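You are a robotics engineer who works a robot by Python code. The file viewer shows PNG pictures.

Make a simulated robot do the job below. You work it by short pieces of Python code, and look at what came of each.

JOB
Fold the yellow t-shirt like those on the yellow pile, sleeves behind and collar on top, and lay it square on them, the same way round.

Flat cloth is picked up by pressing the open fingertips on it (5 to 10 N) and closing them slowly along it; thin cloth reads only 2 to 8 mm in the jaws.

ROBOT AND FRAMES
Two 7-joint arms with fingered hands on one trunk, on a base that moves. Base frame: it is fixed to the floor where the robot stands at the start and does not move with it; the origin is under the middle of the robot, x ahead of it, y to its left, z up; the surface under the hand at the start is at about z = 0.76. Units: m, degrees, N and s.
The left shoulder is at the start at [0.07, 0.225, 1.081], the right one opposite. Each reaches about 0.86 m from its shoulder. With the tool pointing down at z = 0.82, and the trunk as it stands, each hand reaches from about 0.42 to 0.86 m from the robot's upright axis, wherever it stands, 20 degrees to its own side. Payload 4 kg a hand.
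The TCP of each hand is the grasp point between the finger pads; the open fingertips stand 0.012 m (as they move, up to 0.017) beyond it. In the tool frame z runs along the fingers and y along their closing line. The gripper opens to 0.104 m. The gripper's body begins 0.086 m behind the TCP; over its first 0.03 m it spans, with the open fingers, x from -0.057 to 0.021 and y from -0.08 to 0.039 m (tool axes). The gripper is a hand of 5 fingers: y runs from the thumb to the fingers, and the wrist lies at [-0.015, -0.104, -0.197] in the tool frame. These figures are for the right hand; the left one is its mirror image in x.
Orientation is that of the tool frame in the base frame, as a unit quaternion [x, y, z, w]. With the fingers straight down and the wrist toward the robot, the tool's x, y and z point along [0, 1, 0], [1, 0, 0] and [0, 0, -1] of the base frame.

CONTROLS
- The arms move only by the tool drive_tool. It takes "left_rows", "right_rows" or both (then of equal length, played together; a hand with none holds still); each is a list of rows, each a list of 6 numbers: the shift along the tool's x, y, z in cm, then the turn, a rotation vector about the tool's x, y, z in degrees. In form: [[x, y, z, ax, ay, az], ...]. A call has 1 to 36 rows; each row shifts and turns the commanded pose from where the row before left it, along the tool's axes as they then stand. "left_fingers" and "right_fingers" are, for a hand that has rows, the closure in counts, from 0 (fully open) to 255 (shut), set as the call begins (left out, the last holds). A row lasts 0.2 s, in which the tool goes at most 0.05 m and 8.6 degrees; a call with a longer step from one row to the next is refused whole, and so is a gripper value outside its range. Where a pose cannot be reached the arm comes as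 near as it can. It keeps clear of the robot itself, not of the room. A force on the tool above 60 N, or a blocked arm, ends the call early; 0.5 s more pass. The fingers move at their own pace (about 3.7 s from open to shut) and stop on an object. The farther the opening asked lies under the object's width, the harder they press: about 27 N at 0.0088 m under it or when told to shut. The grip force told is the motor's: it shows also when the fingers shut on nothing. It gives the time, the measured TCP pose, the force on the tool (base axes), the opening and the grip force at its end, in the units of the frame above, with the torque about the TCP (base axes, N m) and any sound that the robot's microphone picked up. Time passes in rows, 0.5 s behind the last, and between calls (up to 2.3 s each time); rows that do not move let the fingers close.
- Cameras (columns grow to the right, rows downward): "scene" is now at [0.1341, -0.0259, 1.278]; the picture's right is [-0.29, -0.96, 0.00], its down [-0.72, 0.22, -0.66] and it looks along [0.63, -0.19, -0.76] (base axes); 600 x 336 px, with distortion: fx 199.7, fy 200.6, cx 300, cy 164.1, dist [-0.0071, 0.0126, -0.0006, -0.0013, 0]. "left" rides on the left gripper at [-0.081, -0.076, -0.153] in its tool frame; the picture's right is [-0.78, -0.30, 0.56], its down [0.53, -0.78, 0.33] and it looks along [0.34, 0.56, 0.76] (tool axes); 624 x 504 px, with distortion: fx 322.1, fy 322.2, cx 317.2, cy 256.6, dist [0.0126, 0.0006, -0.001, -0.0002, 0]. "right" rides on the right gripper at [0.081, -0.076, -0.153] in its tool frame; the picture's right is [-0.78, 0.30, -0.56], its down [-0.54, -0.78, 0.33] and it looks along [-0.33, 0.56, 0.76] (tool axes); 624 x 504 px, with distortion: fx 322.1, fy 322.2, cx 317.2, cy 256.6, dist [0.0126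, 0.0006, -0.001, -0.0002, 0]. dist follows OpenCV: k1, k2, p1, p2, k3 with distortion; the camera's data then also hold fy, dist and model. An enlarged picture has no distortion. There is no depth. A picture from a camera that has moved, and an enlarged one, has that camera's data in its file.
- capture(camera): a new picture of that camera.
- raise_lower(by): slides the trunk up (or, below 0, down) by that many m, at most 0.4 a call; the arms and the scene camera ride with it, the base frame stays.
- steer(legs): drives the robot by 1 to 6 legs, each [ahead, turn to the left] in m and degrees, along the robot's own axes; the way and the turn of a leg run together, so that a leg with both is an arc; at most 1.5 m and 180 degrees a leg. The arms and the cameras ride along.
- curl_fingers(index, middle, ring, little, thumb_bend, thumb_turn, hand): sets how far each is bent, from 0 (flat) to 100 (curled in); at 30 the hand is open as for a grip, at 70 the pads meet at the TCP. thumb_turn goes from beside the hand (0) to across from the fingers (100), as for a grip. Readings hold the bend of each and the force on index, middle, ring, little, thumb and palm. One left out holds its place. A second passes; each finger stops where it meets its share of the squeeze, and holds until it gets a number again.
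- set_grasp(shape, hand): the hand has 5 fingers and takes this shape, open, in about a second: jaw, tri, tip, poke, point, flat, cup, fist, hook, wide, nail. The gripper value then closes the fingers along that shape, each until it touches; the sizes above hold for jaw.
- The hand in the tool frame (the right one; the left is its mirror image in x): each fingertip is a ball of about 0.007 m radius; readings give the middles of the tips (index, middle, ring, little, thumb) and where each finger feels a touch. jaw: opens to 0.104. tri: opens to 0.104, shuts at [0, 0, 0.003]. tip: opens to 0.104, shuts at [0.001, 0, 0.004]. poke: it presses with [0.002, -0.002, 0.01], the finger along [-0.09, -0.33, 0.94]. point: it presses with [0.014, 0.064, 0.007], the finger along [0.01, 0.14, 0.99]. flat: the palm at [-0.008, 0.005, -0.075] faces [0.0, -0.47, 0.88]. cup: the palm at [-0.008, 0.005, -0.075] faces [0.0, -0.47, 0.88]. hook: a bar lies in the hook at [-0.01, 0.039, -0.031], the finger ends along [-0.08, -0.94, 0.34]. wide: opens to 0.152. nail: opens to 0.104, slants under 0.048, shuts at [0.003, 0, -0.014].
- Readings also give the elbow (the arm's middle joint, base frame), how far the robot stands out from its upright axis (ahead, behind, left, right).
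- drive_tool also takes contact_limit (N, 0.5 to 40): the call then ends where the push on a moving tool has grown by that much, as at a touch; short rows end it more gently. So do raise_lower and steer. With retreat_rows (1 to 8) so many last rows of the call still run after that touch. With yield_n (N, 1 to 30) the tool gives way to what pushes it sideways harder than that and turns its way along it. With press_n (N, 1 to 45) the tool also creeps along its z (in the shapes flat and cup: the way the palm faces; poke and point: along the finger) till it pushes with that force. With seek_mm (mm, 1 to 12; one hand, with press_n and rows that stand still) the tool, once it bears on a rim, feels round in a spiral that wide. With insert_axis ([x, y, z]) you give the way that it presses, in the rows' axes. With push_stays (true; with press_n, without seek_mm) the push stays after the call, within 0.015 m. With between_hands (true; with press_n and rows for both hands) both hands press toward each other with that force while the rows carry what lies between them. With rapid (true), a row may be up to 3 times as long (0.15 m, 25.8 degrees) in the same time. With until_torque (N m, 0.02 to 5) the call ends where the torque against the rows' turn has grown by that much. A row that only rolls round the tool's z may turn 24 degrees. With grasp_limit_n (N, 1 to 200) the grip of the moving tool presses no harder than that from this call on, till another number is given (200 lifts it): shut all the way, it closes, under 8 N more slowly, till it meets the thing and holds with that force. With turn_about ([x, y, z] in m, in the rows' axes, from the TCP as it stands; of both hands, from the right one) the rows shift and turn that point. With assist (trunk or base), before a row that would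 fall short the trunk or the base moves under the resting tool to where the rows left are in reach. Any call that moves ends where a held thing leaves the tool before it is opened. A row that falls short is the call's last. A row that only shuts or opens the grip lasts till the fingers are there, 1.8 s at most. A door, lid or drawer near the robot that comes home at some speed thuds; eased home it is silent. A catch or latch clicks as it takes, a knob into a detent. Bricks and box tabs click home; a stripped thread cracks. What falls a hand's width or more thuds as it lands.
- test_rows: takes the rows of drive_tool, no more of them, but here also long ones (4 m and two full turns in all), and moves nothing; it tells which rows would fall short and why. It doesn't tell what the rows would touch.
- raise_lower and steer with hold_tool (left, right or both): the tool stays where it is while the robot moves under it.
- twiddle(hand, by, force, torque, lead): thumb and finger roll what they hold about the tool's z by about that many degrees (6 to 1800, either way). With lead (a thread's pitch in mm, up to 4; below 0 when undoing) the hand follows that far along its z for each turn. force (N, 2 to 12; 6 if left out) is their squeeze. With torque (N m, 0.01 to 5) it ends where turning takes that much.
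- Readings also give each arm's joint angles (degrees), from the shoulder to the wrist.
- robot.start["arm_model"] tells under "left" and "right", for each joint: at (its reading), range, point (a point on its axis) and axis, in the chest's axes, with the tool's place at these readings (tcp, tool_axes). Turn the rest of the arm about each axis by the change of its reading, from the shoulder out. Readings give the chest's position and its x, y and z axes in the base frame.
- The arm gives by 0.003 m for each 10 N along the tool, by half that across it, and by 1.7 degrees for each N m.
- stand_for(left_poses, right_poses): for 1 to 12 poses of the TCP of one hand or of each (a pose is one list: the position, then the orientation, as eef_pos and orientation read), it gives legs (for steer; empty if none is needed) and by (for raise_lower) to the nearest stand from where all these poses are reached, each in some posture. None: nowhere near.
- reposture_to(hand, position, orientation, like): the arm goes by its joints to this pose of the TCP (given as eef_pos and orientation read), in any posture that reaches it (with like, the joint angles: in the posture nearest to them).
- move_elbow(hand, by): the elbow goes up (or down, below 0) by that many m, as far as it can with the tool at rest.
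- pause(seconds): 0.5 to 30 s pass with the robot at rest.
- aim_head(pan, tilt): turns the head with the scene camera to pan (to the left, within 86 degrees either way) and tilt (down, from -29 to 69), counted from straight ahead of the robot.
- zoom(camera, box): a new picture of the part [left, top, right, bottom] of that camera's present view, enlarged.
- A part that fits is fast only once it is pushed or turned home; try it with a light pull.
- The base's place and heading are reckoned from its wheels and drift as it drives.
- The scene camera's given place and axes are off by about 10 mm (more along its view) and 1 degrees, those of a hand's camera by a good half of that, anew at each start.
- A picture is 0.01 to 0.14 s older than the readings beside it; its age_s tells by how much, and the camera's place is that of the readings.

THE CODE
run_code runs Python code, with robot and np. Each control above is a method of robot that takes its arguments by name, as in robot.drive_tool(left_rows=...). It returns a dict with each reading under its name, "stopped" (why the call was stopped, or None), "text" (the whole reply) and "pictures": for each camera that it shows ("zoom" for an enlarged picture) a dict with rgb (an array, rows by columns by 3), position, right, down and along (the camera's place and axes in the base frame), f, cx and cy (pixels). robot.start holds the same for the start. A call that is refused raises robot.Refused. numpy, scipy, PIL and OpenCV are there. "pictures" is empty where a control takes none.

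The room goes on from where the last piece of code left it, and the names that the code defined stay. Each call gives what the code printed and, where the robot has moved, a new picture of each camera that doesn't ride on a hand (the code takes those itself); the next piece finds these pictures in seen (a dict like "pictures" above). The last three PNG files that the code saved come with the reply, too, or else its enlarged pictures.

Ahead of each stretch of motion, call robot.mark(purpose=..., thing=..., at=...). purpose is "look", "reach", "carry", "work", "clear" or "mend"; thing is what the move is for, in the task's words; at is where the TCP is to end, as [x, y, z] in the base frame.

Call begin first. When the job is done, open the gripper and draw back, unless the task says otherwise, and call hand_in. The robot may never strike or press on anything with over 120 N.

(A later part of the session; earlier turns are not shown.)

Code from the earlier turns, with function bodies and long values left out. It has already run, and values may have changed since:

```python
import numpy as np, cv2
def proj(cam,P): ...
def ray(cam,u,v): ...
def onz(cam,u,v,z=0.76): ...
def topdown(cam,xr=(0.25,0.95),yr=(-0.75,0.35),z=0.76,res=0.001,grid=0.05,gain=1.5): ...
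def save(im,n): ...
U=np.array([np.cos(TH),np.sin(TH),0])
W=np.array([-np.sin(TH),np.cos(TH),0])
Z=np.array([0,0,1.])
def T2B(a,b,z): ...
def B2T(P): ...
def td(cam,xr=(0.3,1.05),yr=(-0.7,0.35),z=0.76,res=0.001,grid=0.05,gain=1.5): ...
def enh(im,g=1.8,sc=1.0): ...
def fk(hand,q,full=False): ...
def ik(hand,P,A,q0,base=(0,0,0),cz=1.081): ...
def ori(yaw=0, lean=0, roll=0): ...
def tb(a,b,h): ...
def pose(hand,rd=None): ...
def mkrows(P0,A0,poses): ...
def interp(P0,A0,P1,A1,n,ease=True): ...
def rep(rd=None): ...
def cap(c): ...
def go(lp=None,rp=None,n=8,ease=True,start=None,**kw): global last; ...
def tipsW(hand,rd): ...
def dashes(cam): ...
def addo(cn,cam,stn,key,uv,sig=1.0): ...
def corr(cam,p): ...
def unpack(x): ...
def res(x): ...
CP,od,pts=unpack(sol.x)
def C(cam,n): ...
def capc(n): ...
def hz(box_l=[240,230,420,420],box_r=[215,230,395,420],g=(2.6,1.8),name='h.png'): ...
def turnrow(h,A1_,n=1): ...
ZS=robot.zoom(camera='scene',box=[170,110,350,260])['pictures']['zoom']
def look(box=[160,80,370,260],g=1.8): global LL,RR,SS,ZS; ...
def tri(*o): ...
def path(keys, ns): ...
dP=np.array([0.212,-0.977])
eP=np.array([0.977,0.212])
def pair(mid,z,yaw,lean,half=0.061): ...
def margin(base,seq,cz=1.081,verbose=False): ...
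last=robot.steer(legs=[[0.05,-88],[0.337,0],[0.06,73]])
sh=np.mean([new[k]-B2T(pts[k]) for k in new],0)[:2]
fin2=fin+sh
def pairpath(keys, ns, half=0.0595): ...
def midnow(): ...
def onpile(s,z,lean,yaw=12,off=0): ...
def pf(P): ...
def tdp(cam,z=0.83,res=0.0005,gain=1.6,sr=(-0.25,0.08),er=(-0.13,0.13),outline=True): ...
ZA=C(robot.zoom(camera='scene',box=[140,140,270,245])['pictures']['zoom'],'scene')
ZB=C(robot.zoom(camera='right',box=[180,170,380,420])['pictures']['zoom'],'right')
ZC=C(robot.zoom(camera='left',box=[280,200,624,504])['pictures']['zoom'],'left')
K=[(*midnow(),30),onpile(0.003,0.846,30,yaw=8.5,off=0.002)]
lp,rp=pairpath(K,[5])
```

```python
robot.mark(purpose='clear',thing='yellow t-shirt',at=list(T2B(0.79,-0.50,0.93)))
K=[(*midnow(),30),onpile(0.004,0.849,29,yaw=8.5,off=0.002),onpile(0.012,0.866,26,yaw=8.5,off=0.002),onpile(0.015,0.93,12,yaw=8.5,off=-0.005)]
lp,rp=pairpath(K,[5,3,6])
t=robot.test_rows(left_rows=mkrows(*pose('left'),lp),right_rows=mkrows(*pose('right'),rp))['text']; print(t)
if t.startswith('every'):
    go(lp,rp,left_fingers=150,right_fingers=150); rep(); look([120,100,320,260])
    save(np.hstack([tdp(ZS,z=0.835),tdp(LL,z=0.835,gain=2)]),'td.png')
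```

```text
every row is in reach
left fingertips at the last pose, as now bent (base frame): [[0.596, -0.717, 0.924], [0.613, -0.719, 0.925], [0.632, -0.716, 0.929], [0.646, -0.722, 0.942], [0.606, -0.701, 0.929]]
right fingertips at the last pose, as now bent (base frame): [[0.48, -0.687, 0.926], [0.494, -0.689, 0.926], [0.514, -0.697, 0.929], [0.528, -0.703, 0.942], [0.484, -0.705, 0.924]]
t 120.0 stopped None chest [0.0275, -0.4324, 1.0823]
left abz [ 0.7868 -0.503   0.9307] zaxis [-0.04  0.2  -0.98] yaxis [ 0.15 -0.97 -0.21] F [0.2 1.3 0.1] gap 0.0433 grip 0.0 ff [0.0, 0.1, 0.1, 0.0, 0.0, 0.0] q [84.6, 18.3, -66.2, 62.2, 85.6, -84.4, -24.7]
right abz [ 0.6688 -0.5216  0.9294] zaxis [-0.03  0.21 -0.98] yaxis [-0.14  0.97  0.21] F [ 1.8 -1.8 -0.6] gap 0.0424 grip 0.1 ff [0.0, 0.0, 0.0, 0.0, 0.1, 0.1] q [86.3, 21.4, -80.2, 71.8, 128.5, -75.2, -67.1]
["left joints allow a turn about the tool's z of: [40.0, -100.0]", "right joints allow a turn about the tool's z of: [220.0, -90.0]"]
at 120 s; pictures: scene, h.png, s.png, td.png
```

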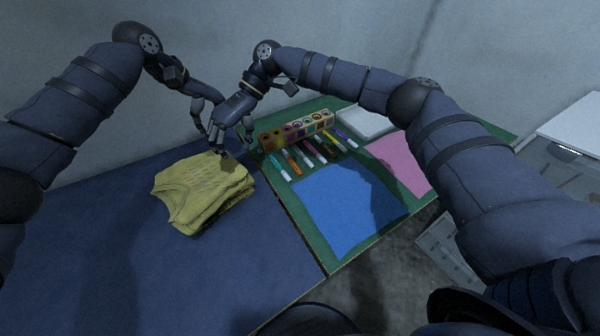

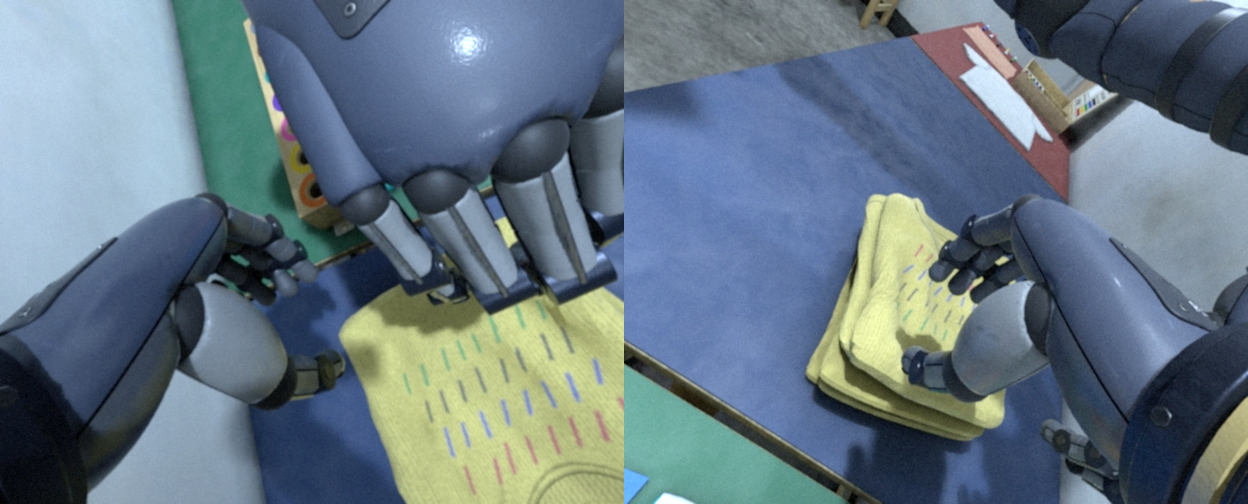

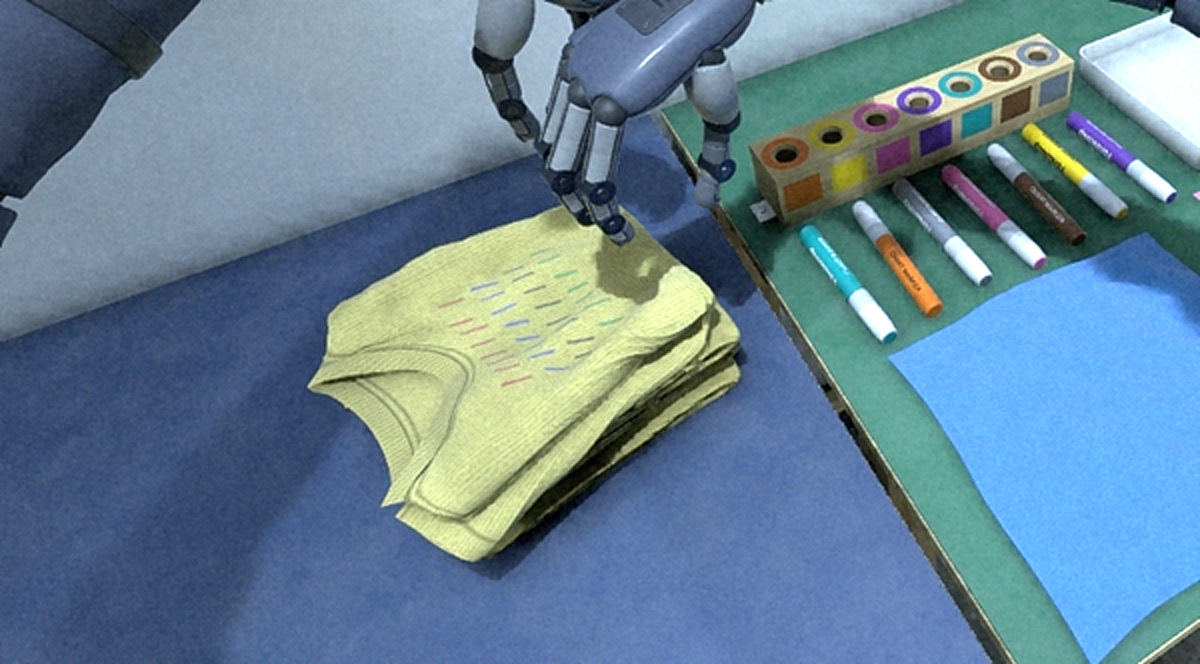

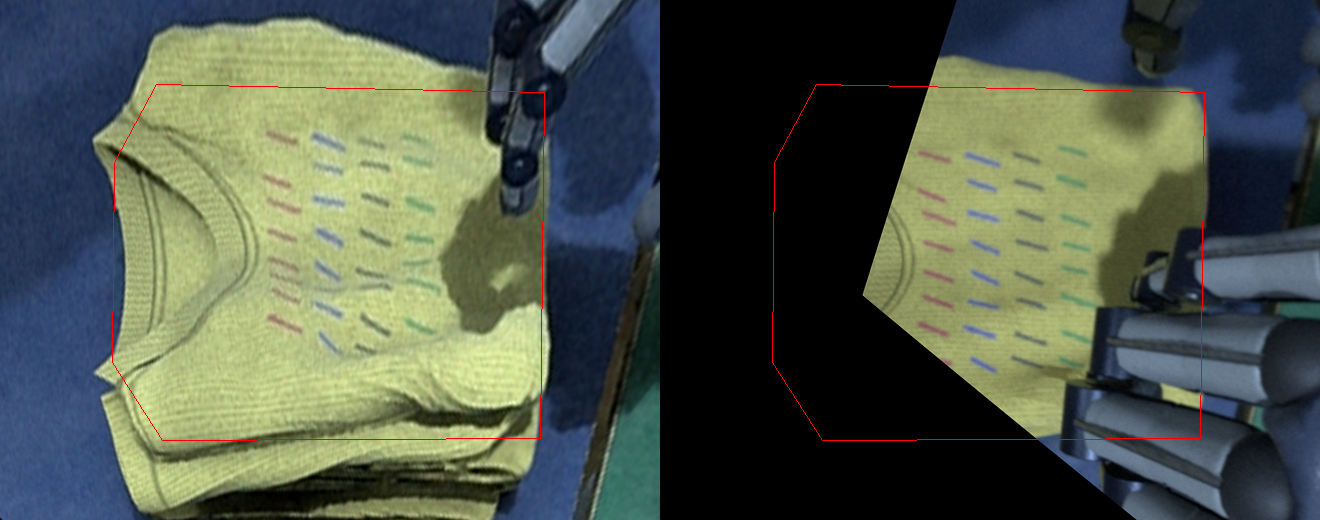

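```python
ZA=C(robot.zoom(camera='scene',box=[140,140,270,245])['pictures']['zoom'],'scene')
ZB=C(robot.zoom(camera='right',box=[170,180,400,450])['pictures']['zoom'],'right')
ZC=C(robot.zoom(camera='left',box=[320,250,624,504])['pictures']['zoom'],'left')
save(enh(ZA['rgb'],1.7,2),'a.png'); save(enh(ZB['rgb'],1.4,2),'b.png'); save(enh(ZC['rgb'],1.4,1.6),'c.png')
for nm,o in [('hem near corner',((ZS,476/2,561/2),(RR,243,199))),('near shoulder',((ZS,455/2,517/2),(RR,268,194)))]:
    P,e=tri(*o); print(nm,pf(P),e)
for nm,u,v in [('dash blue far',(484,288),(449,443)),('dash green far',(543,254),(406,384)),('dash red far',(451,303),(470,480)),('dash red near',(516,381),(603,427))]:
    P,e=tri((ZS,u[0]/2,u[1]/2),(LL,*v)); print(nm,pf(P),e)
# far edge: where the scene and left cameras' outlines agree
for z in (0.835,0.845,0.855):
    print(z,[pf(B2T(onz(ZS,u/2,v/2,z))).tolist() for u,v in [(330,313),(420,255),(480,232),(555,208)]],[pf(B2T(onz(LL,u,v,z))).tolist() for u,v in [(403,500),(385,450),(368,400),(340,335)]])
```

```text
hem near corner [-0.182 -0.11   0.809] 0.001
near shoulder [-0.177 -0.094  0.838] 0.0017
dash blue far [-0.087  0.049  0.842] 0.0004
dash green far [-0.043  0.054  0.836] 0.001
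dash red far [-0.11   0.048  0.846] 0.0004
dash red near [-0.111 -0.035  0.839] 0.0026
0.835 [[-0.171, 0.112, 0.835], [-0.105, 0.12, 0.835], [-0.064, 0.11, 0.835], [-0.012, 0.093, 0.835]] [[-0.109, 0.102, 0.835], [-0.076, 0.097, 0.835], [-0.041, 0.089, 0.835], [0.014, 0.084, 0.835]]
0.845 [[-0.17, 0.099, 0.845], [-0.106, 0.108, 0.845], [-0.065, 0.098, 0.845], [-0.015, 0.081, 0.845]] [[-0.106, 0.097, 0.845], [-0.075, 0.092, 0.845], [-0.041, 0.085, 0.845], [0.012, 0.08, 0.845]]
0.855 [[-0.169, 0.087, 0.855], [-0.106, 0.095, 0.855], [-0.067, 0.086, 0.855], [-0.017, 0.069, 0.855]] [[-0.103, 0.093, 0.855], [-0.073, 0.087, 0.855], [-0.04, 0.081, 0.855], [0.01, 0.076, 0.855]]
at 120 s; pictures: a.png, b.png, c.png
```

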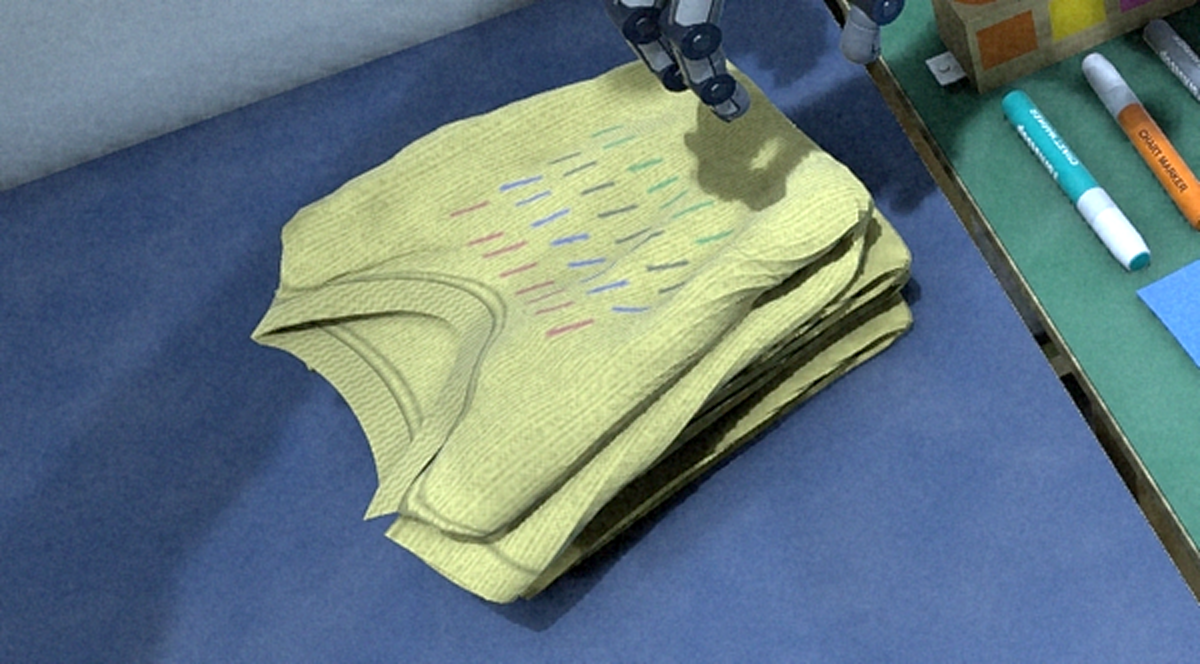

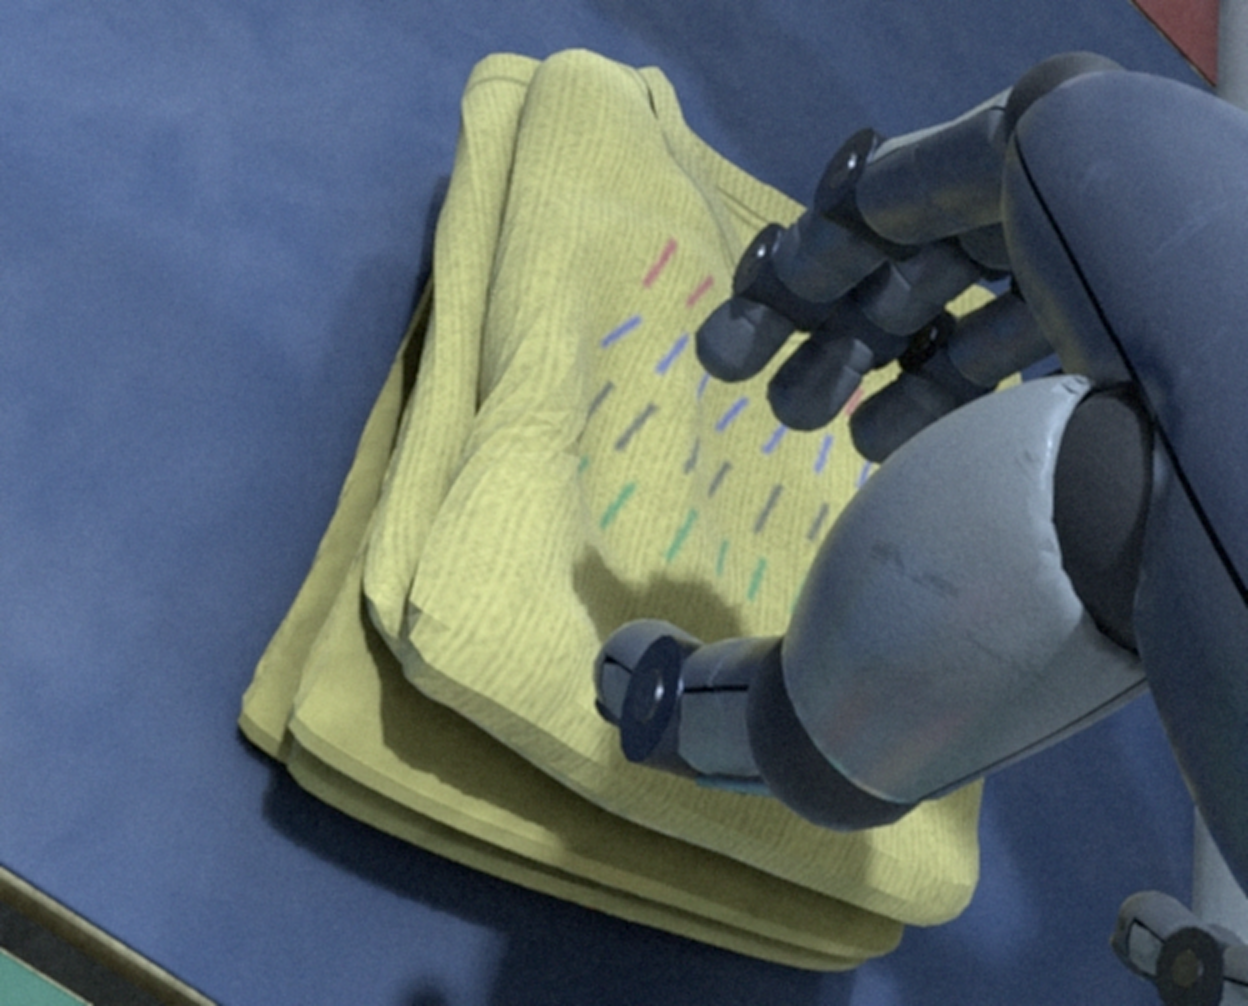

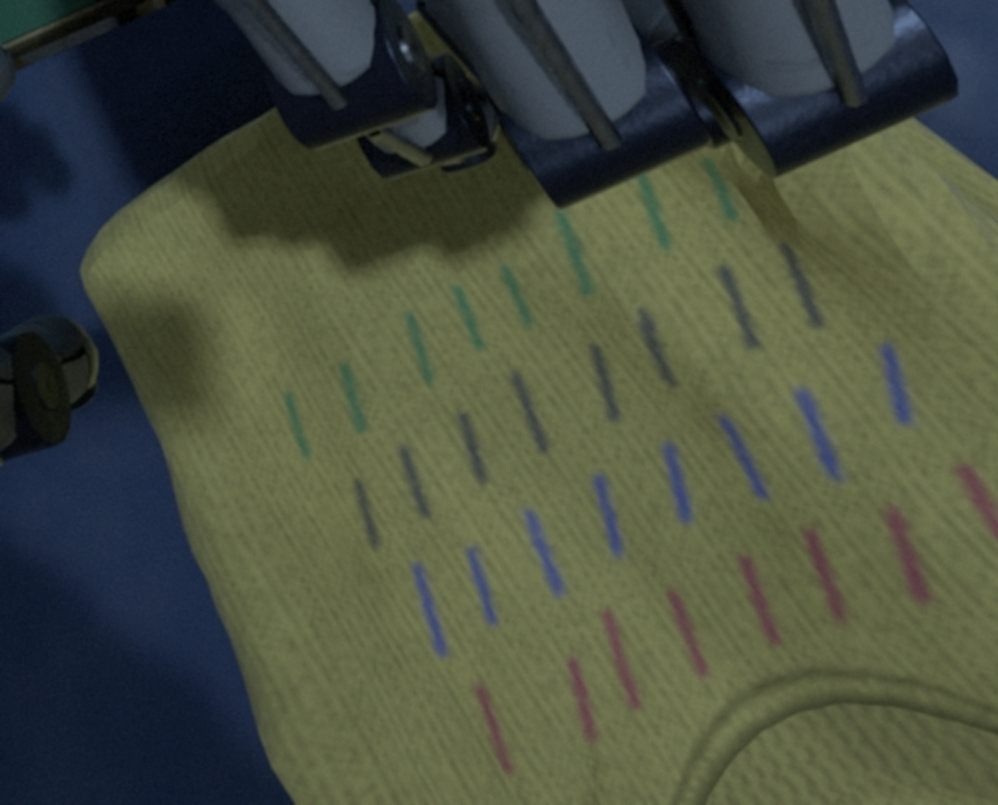

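```python
def PF(s,e): return fin2+s*dP+e*eP
def rkey(s,e,z,yaw=12,lean=15):
    # middle fingertip's centre at (s,e,z)
    P=T2B(*PF(s,e),z)-ori(yaw,lean)@np.array([-0.011,0.059,0.004]); return (*B2T(P),yaw,lean)
def curkey(h,yaw,lean): return (*B2T(pose(h)[0]),yaw,lean)
kr=[curkey('right',98.5,12),(*PF(-0.07,-0.15),0.915,55,13),rkey(-0.155,-0.14,0.86,17,15),rkey(-0.16,-0.13,0.812)]
kl=[curkey('left',-81.5,-12),(*PF(-0.07,0.10),0.925,-80,-5),(*PF(-0.13,0.122),0.885,-78,0),(*PF(-0.135,0.12),0.84,-78,0)]
ns=[7,7,4]
t=robot.test_rows(left_rows=mkrows(*pose('left'),path(kl,ns)),right_rows=mkrows(*pose('right'),path(kr,ns)))['text']; print(t)
if t.startswith('every'):
    robot.mark(purpose='reach',thing='yellow t-shirt, overhanging hem corner',at=list(T2B(*kr[-1][:3])))
    go(path(kl,ns),path(kr,ns),right_fingers=0); rep(); look([110,100,310,270])
    print([pf(B2T(p)).tolist() for p in tipsW('right',last)]); print([pf(B2T(p)).tolist() for p in tipsW('left',last)])
    save(np.hstack([tdp(RR,z=0.812,er=(-0.16,0.14),gain=1.4),tdp(LL,z=0.845,gain=1.8,er=(-0.16,0.14))]),'td.png')
```

```text
every row is in reach
left fingertips at the last pose, as now bent (base frame): [[0.673, -0.593, 0.836], [0.69, -0.595, 0.836], [0.706, -0.596, 0.84], [0.72, -0.6, 0.852], [0.684, -0.535, 0.837]]
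right fingertips at the last pose, as now bent (base frame): [[0.406, -0.499, 0.805], [0.404, -0.516, 0.805], [0.403, -0.532, 0.809], [0.4, -0.547, 0.821], [0.349, -0.5, 0.791]]
t 124.1 stopped None chest [0.0276, -0.4322, 1.0822]
left abz [ 0.8173 -0.3398  0.8398] zaxis [-0. -0. -1.] yaxis [ 0.21 -0.98  0.  ] F [-1.5  0.4  1. ] gap 0.0433 grip 0.1 ff [0.0, 0.0, 0.1, 0.0, 0.0, 0.1] q [65.9, 43.8, -56.9, 74.4, 92.7, -71.4, -41.2]
right abz [ 0.5079 -0.369   0.8008] zaxis [ 0.25  0.05 -0.97] yaxis [0.95 0.2  0.26] F [ 1.3 -0.9  1. ] gap 0.0997 grip 0.0 ff [0.1, 0.0, 0.1, 0.0, 0.1, 0.0] q [77.6, -0.8, -107.8, 126.7, 19.2, -96.5, 103.3]
["left joints allow a turn about the tool's z of: [60.0, -210.0]", "right joints allow a turn about the tool's z of: [60.0, -110.0]"]
[[-0.177, -0.132, 0.813], [-0.16, -0.131, 0.811], [-0.145, -0.131, 0.816], [-0.13, -0.141, 0.832], [-0.171, -0.246, 0.785]]
[[-0.106, 0.114, 0.836], [-0.106, 0.131, 0.835], [-0.106, 0.146, 0.84], [-0.104, 0.162, 0.852], [-0.165, 0.12, 0.837]]
at 124 s; pictures: scene, h.png, s.png, td.png
```

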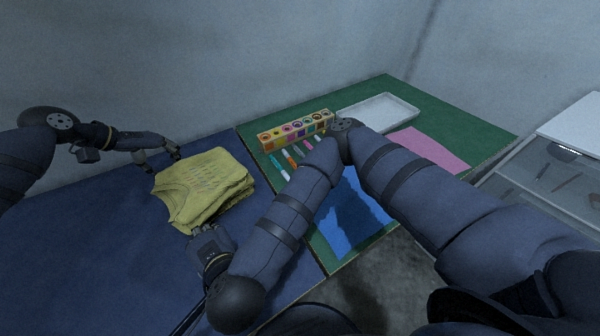

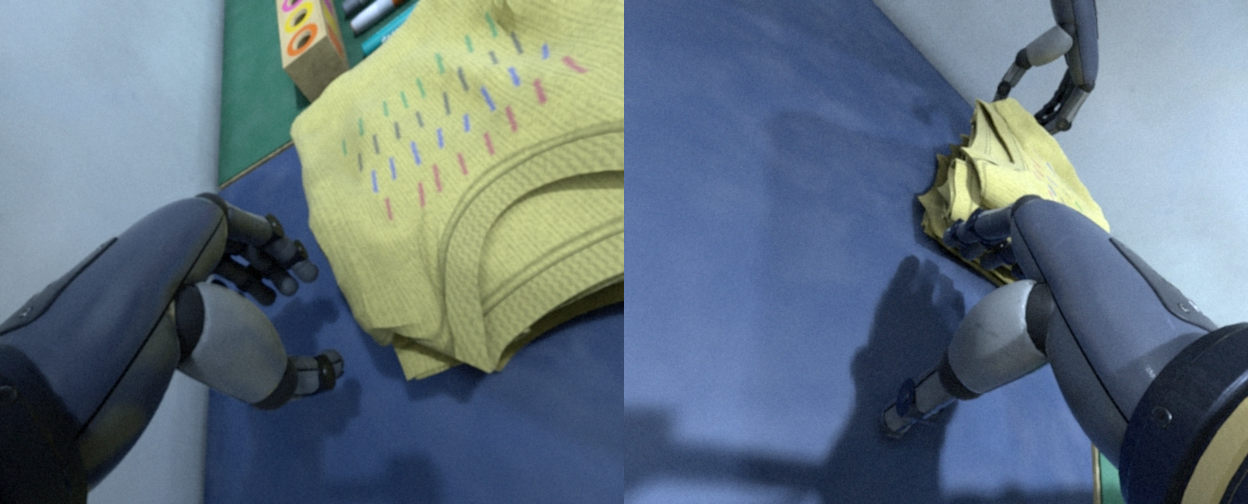

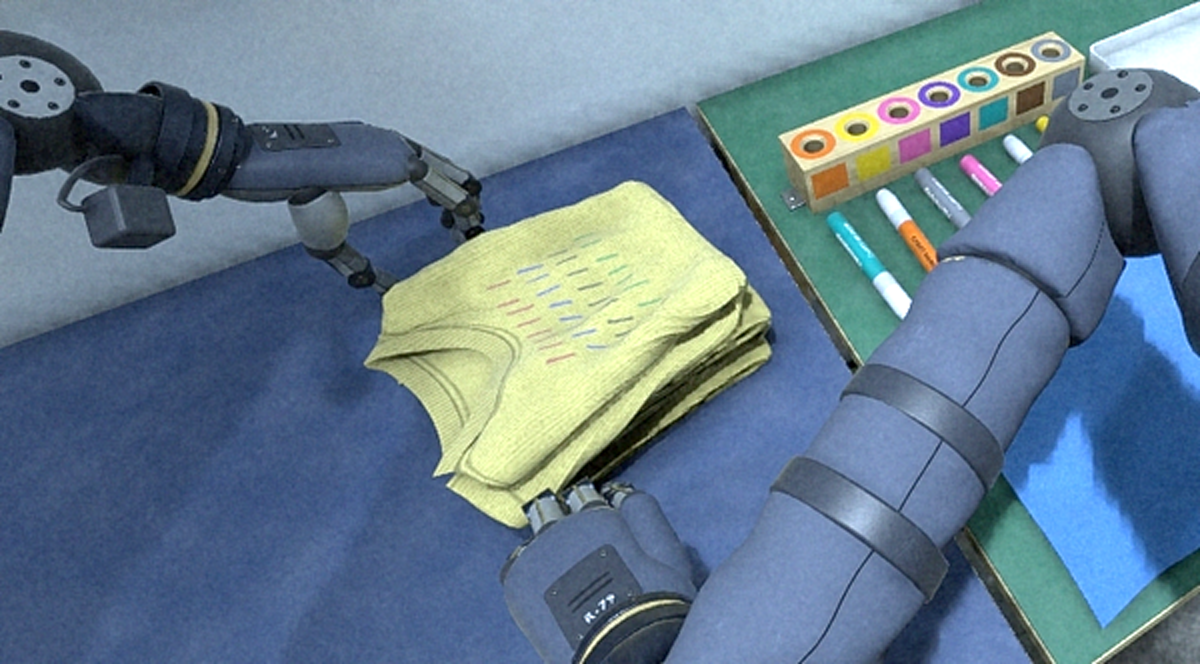

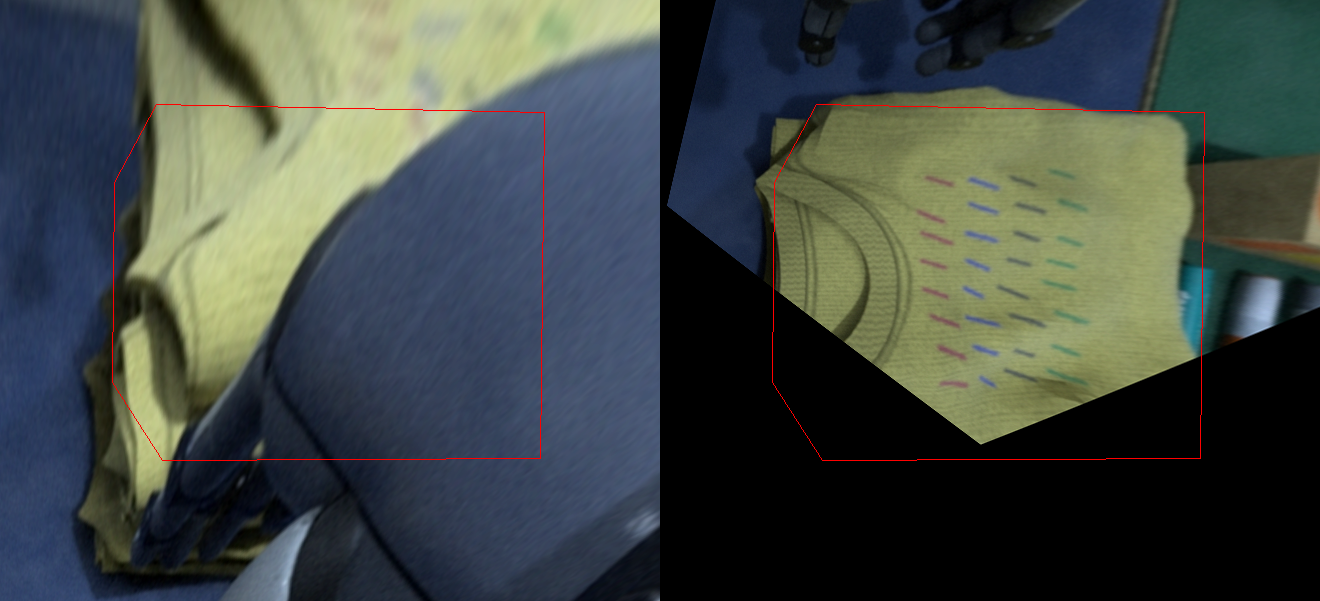

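```python
robot.mark(purpose='work',thing='yellow t-shirt, square its edges with the pile',at=list(T2B(*rkey(-0.16,-0.099,0.812)[:3])))
kr=[curkey('right',12,15),rkey(-0.16,-0.115,0.812),rkey(-0.16,-0.099,0.812)]
kl=[curkey('left',-78,0),(*PF(-0.135,0.109),0.827,-78,0),(*PF(-0.135,0.105),0.826,-78,0)]
go(path(kl,[4,5]),path(kr,[4,5])); rep(); look([110,100,310,270])
print([pf(B2T(p)).tolist() for p in tipsW('right',last)]); print([pf(B2T(p)).tolist() for p in tipsW('left',last)])
z=robot.zoom(camera='right',box=[270,90,470,330])['pictures']['zoom']; save(enh(z['rgb'],1.4,2),'a.png')
```

```text
t 126.3 stopped None chest [0.0276, -0.4322, 1.0814]
left abz [ 0.8037 -0.3422  0.8261] zaxis [-0. -0. -1.] yaxis [ 0.21 -0.98  0.  ] F [1.2 1.3 0.2] gap 0.0433 grip 0.0 ff [0.0, 0.1, 0.1, 0.0, 0.0, 0.0] q [63.6, 45.2, -57.0, 78.2, 91.9, -69.5, -39.4]
right abz [ 0.5397 -0.3629  0.8009] zaxis [ 0.25  0.06 -0.97] yaxis [0.95 0.2  0.26] F [-1.   0.1  1.6] gap 0.0997 grip 0.1 ff [0.0, 0.0, 0.0, 0.0, 0.0, 0.0] q [79.0, -0.2, -106.4, 121.6, 20.8, -91.0, 100.8]
["left joints allow a turn about the tool's z of: [80.0, -220.0]", "right joints allow a turn about the tool's z of: [70.0, -100.0]"]
[[-0.177, -0.1, 0.813], [-0.159, -0.099, 0.811], [-0.144, -0.099, 0.816], [-0.129, -0.109, 0.832], [-0.171, -0.214, 0.785]]
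[[-0.107, 0.1, 0.822], [-0.107, 0.117, 0.821], [-0.107, 0.133, 0.827], [-0.104, 0.148, 0.838], [-0.165, 0.106, 0.824]]
at 126 s; pictures: scene, h.png, s.png, a.png
```

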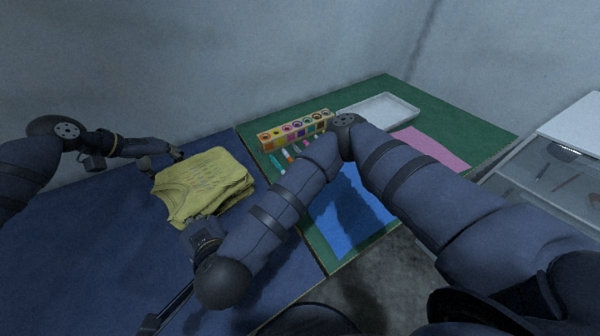

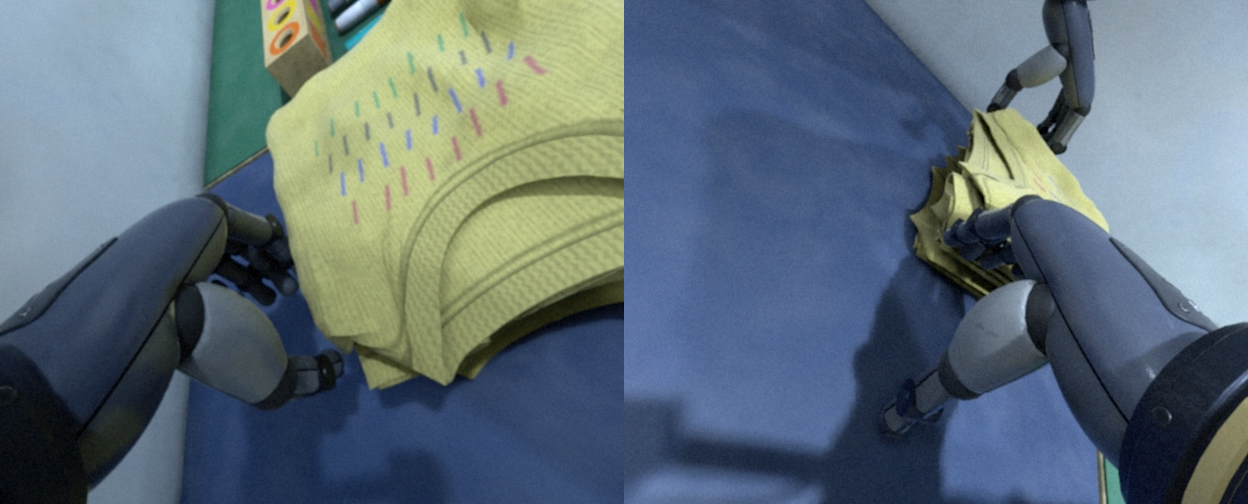

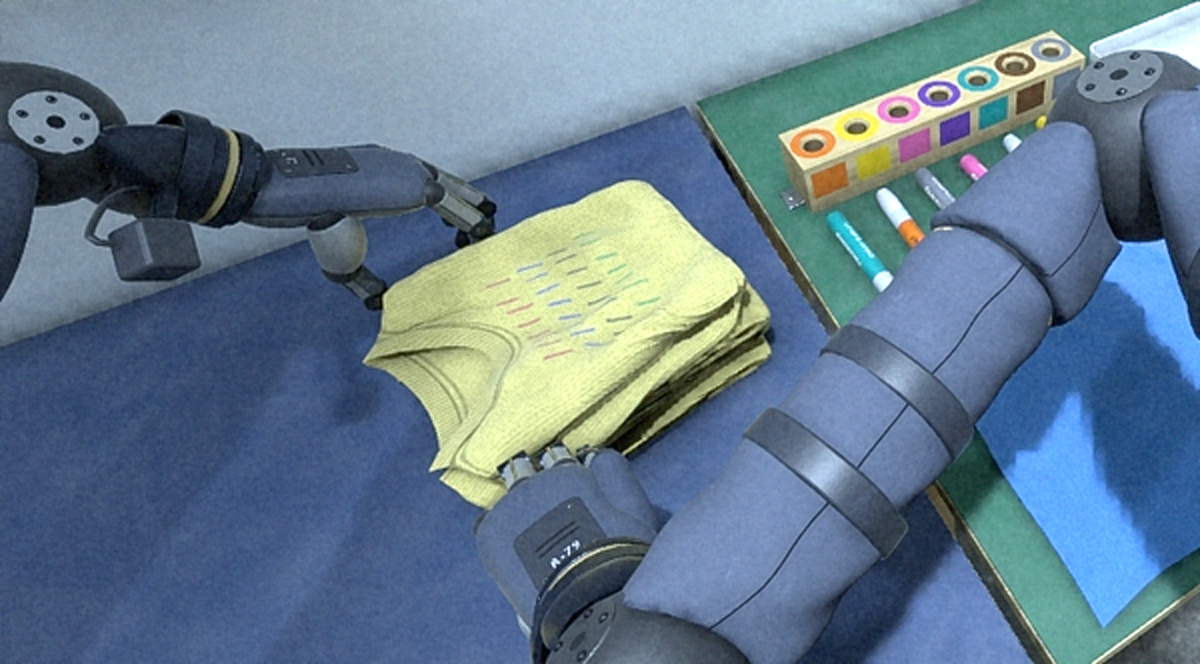

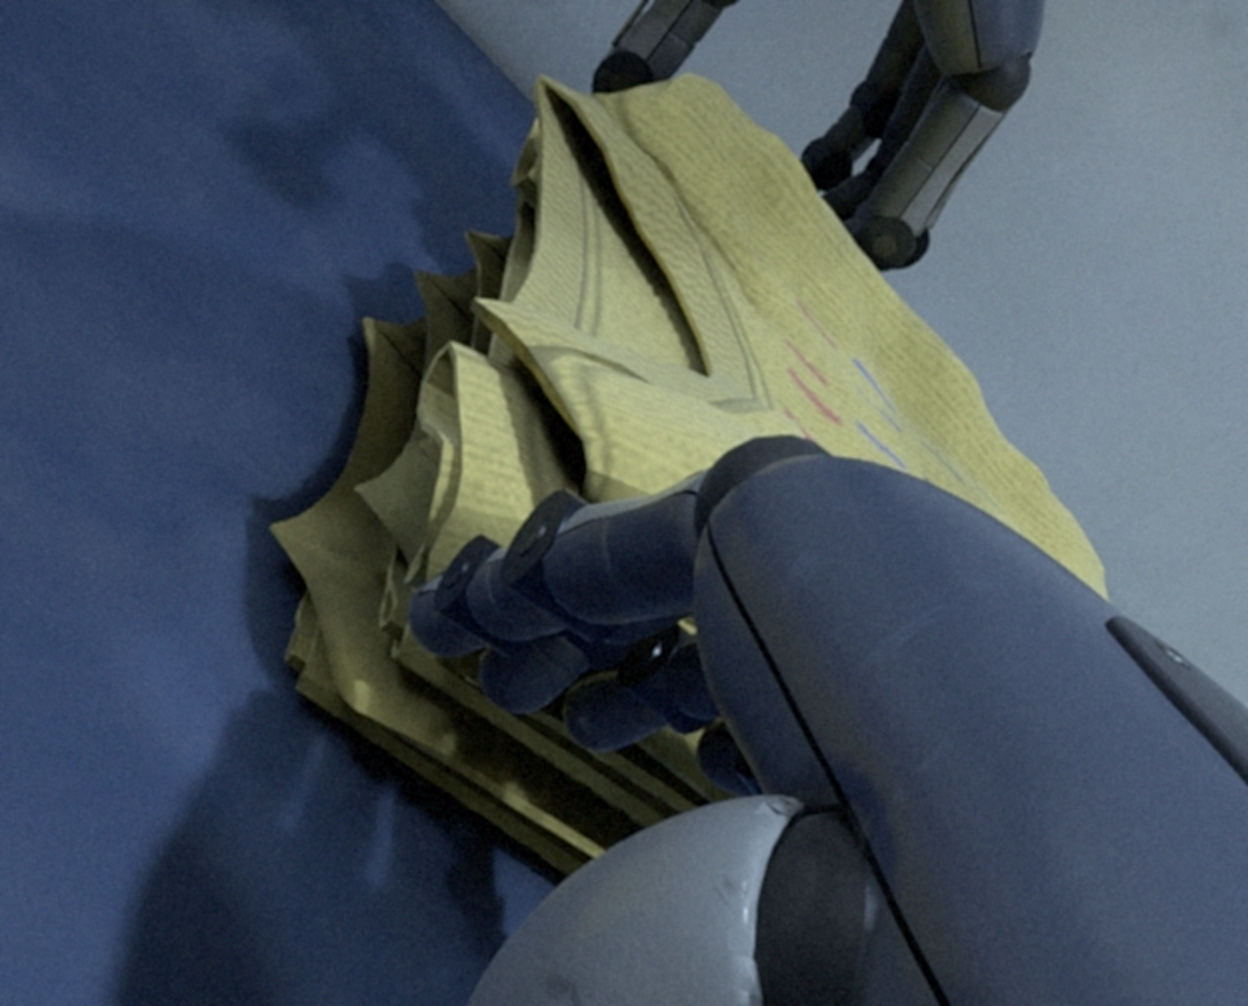

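```python
robot.mark(purpose='clear',thing='yellow t-shirt on the pile',at=list(T2B(0.74,-0.17,0.98)))
kr=[curkey('right',12,15),rkey(-0.16,-0.128,0.814),rkey(-0.15,-0.145,0.87,12,12)]
kl=[curkey('left',-78,0),(*PF(-0.135,0.122),0.83,-78,0),(*PF(-0.15,0.125),0.89,-76,0)]
go(path(kl,[4,4]),path(kr,[4,4])); rep()
kr=[curkey('right',12,12),(0.53,-0.50,0.97,5,5)]
kl=[curkey('left',-76,0),(0.74,-0.17,0.98,-40,0)]
lp=interp(*pose('left'),T2B(*kl[1][:3]),ori(*kl[1][3:]),11); rp=interp(*pose('right'),T2B(*kr[1][:3]),ori(*kr[1][3:]),11)
t=robot.test_rows(left_rows=mkrows(*pose('left'),lp),right_rows=mkrows(*pose('right'),rp))['text']; print(t)
if t.startswith('every'):
    go(lp,rp,left_fingers=0,right_fingers=0); rep()
look([130,125,290,255])
save(np.hstack([tdp(RR,z=0.835,er=(-0.15,0.14),gain=1.4),tdp(LL,z=0.835,gain=1.8,er=(-0.15,0.14))]),'td.png')
```

```text
t 128.3 stopped None chest [0.0274, -0.4323, 1.0819]
left abz [ 0.8187 -0.324   0.8903] zaxis [-0. -0. -1.] yaxis [ 0.24 -0.97  0.  ] F [0.6 1.5 0.7] gap 0.0433 grip 0.0 ff [0.1, 0.0, 0.1, 0.0, 0.0, 0.1] q [70.6, 46.1, -56.1, 75.9, 94.2, -75.5, -37.6]
right abz [ 0.4958 -0.3825  0.862 ] zaxis [ 0.21  0.04 -0.98] yaxis [0.96 0.2  0.21] F [ 1.4  0.1 -0.3] gap 0.0997 grip 0.1 ff [0.0, 0.0, 0.1, 0.0, 0.0, 0.0] q [82.8, 0.7, -96.9, 132.5, 32.1, -101.6, 100.4]
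["left joints allow a turn about the tool's z of: [70.0, -210.0]", "right joints allow a turn about the tool's z of: [60.0, -80.0]"]
every row is in reach
left fingertips at the last pose, as now bent (base frame): [[0.667, -0.408, 0.976], [0.681, -0.399, 0.976], [0.695, -0.39, 0.98], [0.708, -0.384, 0.992], [0.64, -0.355, 0.977]]
right fingertips at the last pose, as now bent (base frame): [[0.418, -0.64, 0.972], [0.416, -0.657, 0.971], [0.412, -0.672, 0.975], [0.403, -0.686, 0.991], [0.302, -0.621, 0.963]]
t 131.1 stopped None chest [0.0277, -0.4322, 1.0826]
left abz [ 0.7387 -0.1704  0.9793] zaxis [ 0.  0. -1.] yaxis [ 0.77 -0.64 -0.  ] F [-0.4  1.   0.1] gap 0.0964 grip 0.0 ff [0.0, 0.0, 0.0, 0.0, 0.0, 0.0] q [68.5, 78.8, -48.4, 106.4, 90.8, -73.9, 1.3]
right abz [ 0.5306 -0.4996  0.9693] zaxis [ 0.09  0.01 -1.  ] yaxis [0.99 0.09 0.09] F [ 0.3 -1.8  2.4] gap 0.0997 grip 0.0 ff [0.0, 0.0, 0.1, 0.0, 0.1, 0.1] q [91.3, 23.4, -74.3, 135.0, 59.7, -99.3, 85.0]
["left joints allow a turn about the tool's z of: [160.0, -180.0]", "right joints allow a turn about the tool's z of: [120.0, -250.0]"]
at 133 s; pictures: scene, h.png, s.png, td.png
```

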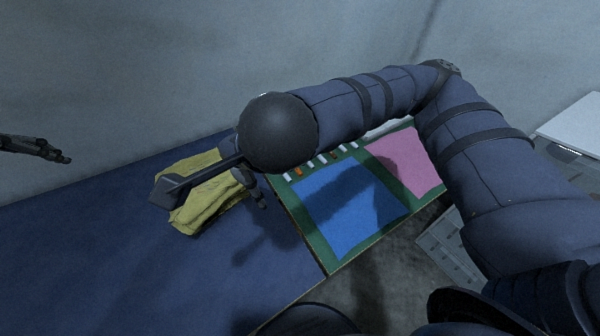

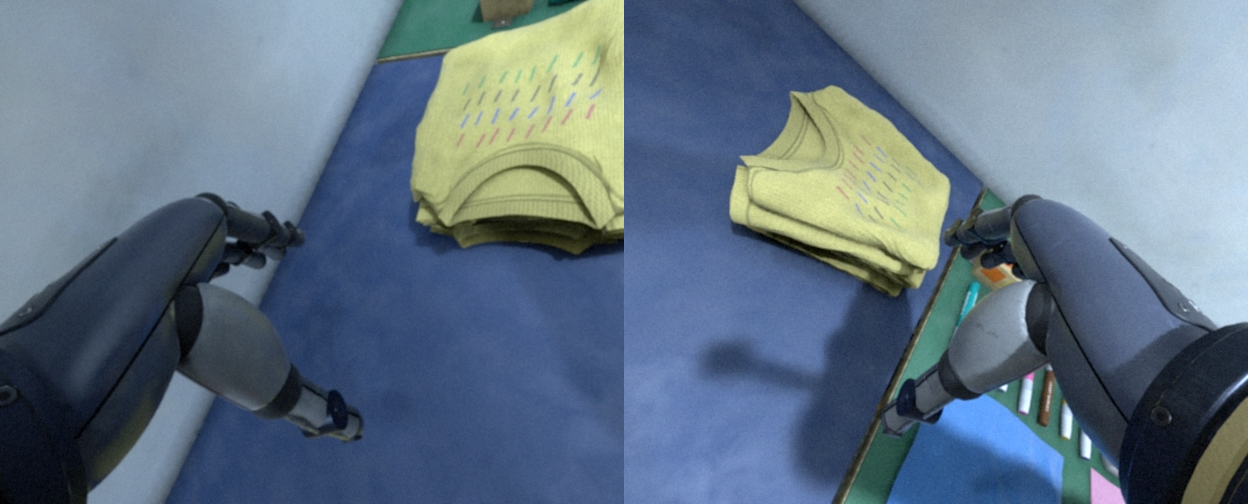

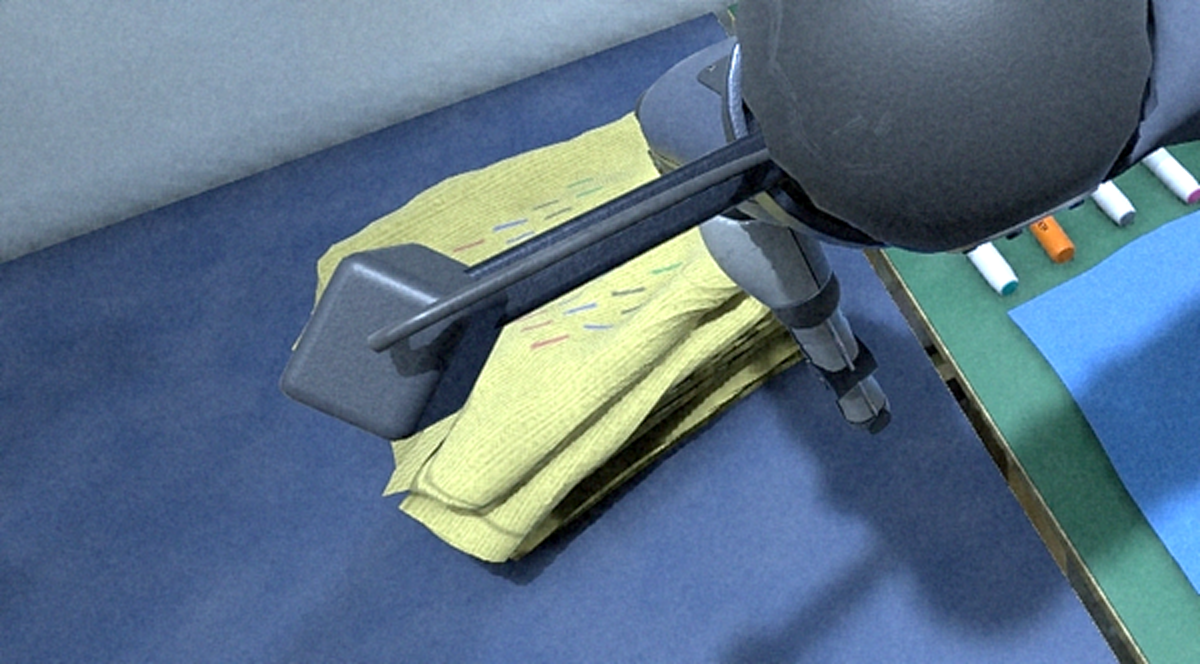

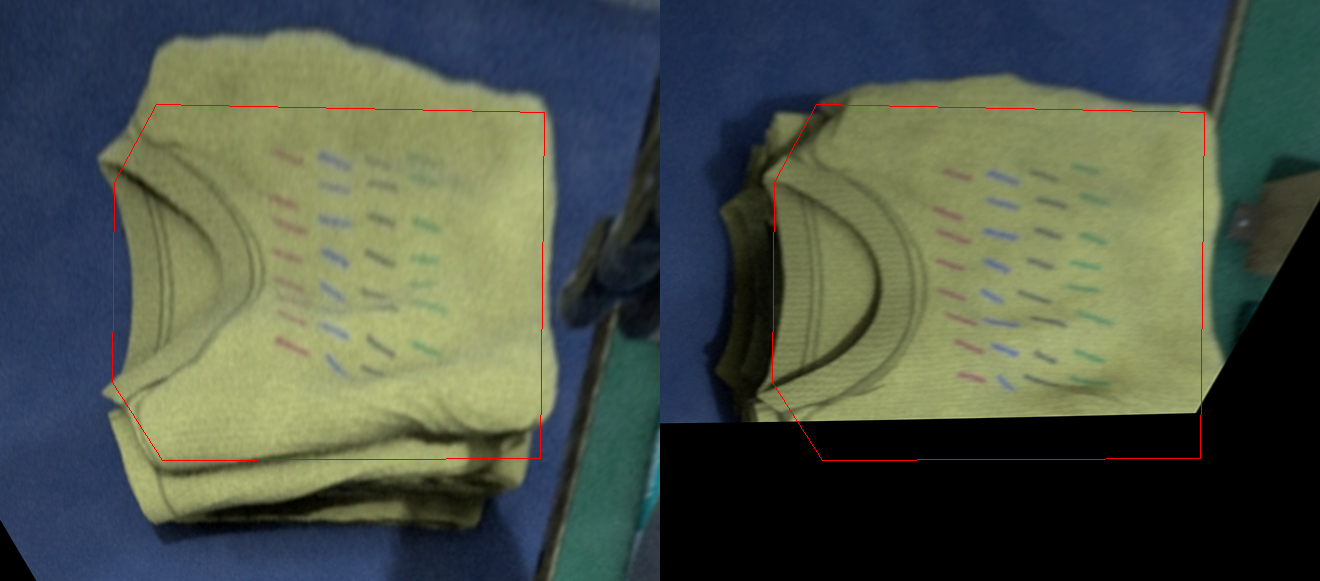

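```python
print('hem near corner',[pf(x) if i==0 else x for i,x in enumerate(tri((ZS,500/2,560/2),(RR,108,221)))])
print('collar near',pf(tri((ZS,383/2,494/2),(RR,115,157))[0]),'collar far',pf(tri((LL,446,229),(RR,166,92))[0]))
print('bottom shirt collar',pf(B2T(onz(LL,463,248,0.765))),pf(B2T(onz(LL,577,254,0.765))),'was',pf(B2T(pts['Bcf'])+[*sh,0]),pf(B2T(pts['Bcn'])+[*sh,0]))
za=robot.zoom(camera='right',box=[90,70,345,310])['pictures']['zoom']; save(enh(za['rgb'],1.4,1.8),'a.png')
zb=robot.zoom(camera='left',box=[395,60,624,270])['pictures']['zoom']; save(enh(zb['rgb'],1.6,1.8),'b.png')
```

```text
hem near corner [array([-0.18 , -0.102,  0.8  ]), np.float64(0.0017)]
collar near [-0.205 -0.04   0.815] collar far [-0.201  0.053  0.838]
bottom shirt collar [-0.195  0.052  0.765] [-0.197 -0.048  0.765] was [-0.193  0.053  0.765] [-0.198 -0.047  0.766]
at 136 s; pictures: a.png, b.png
```

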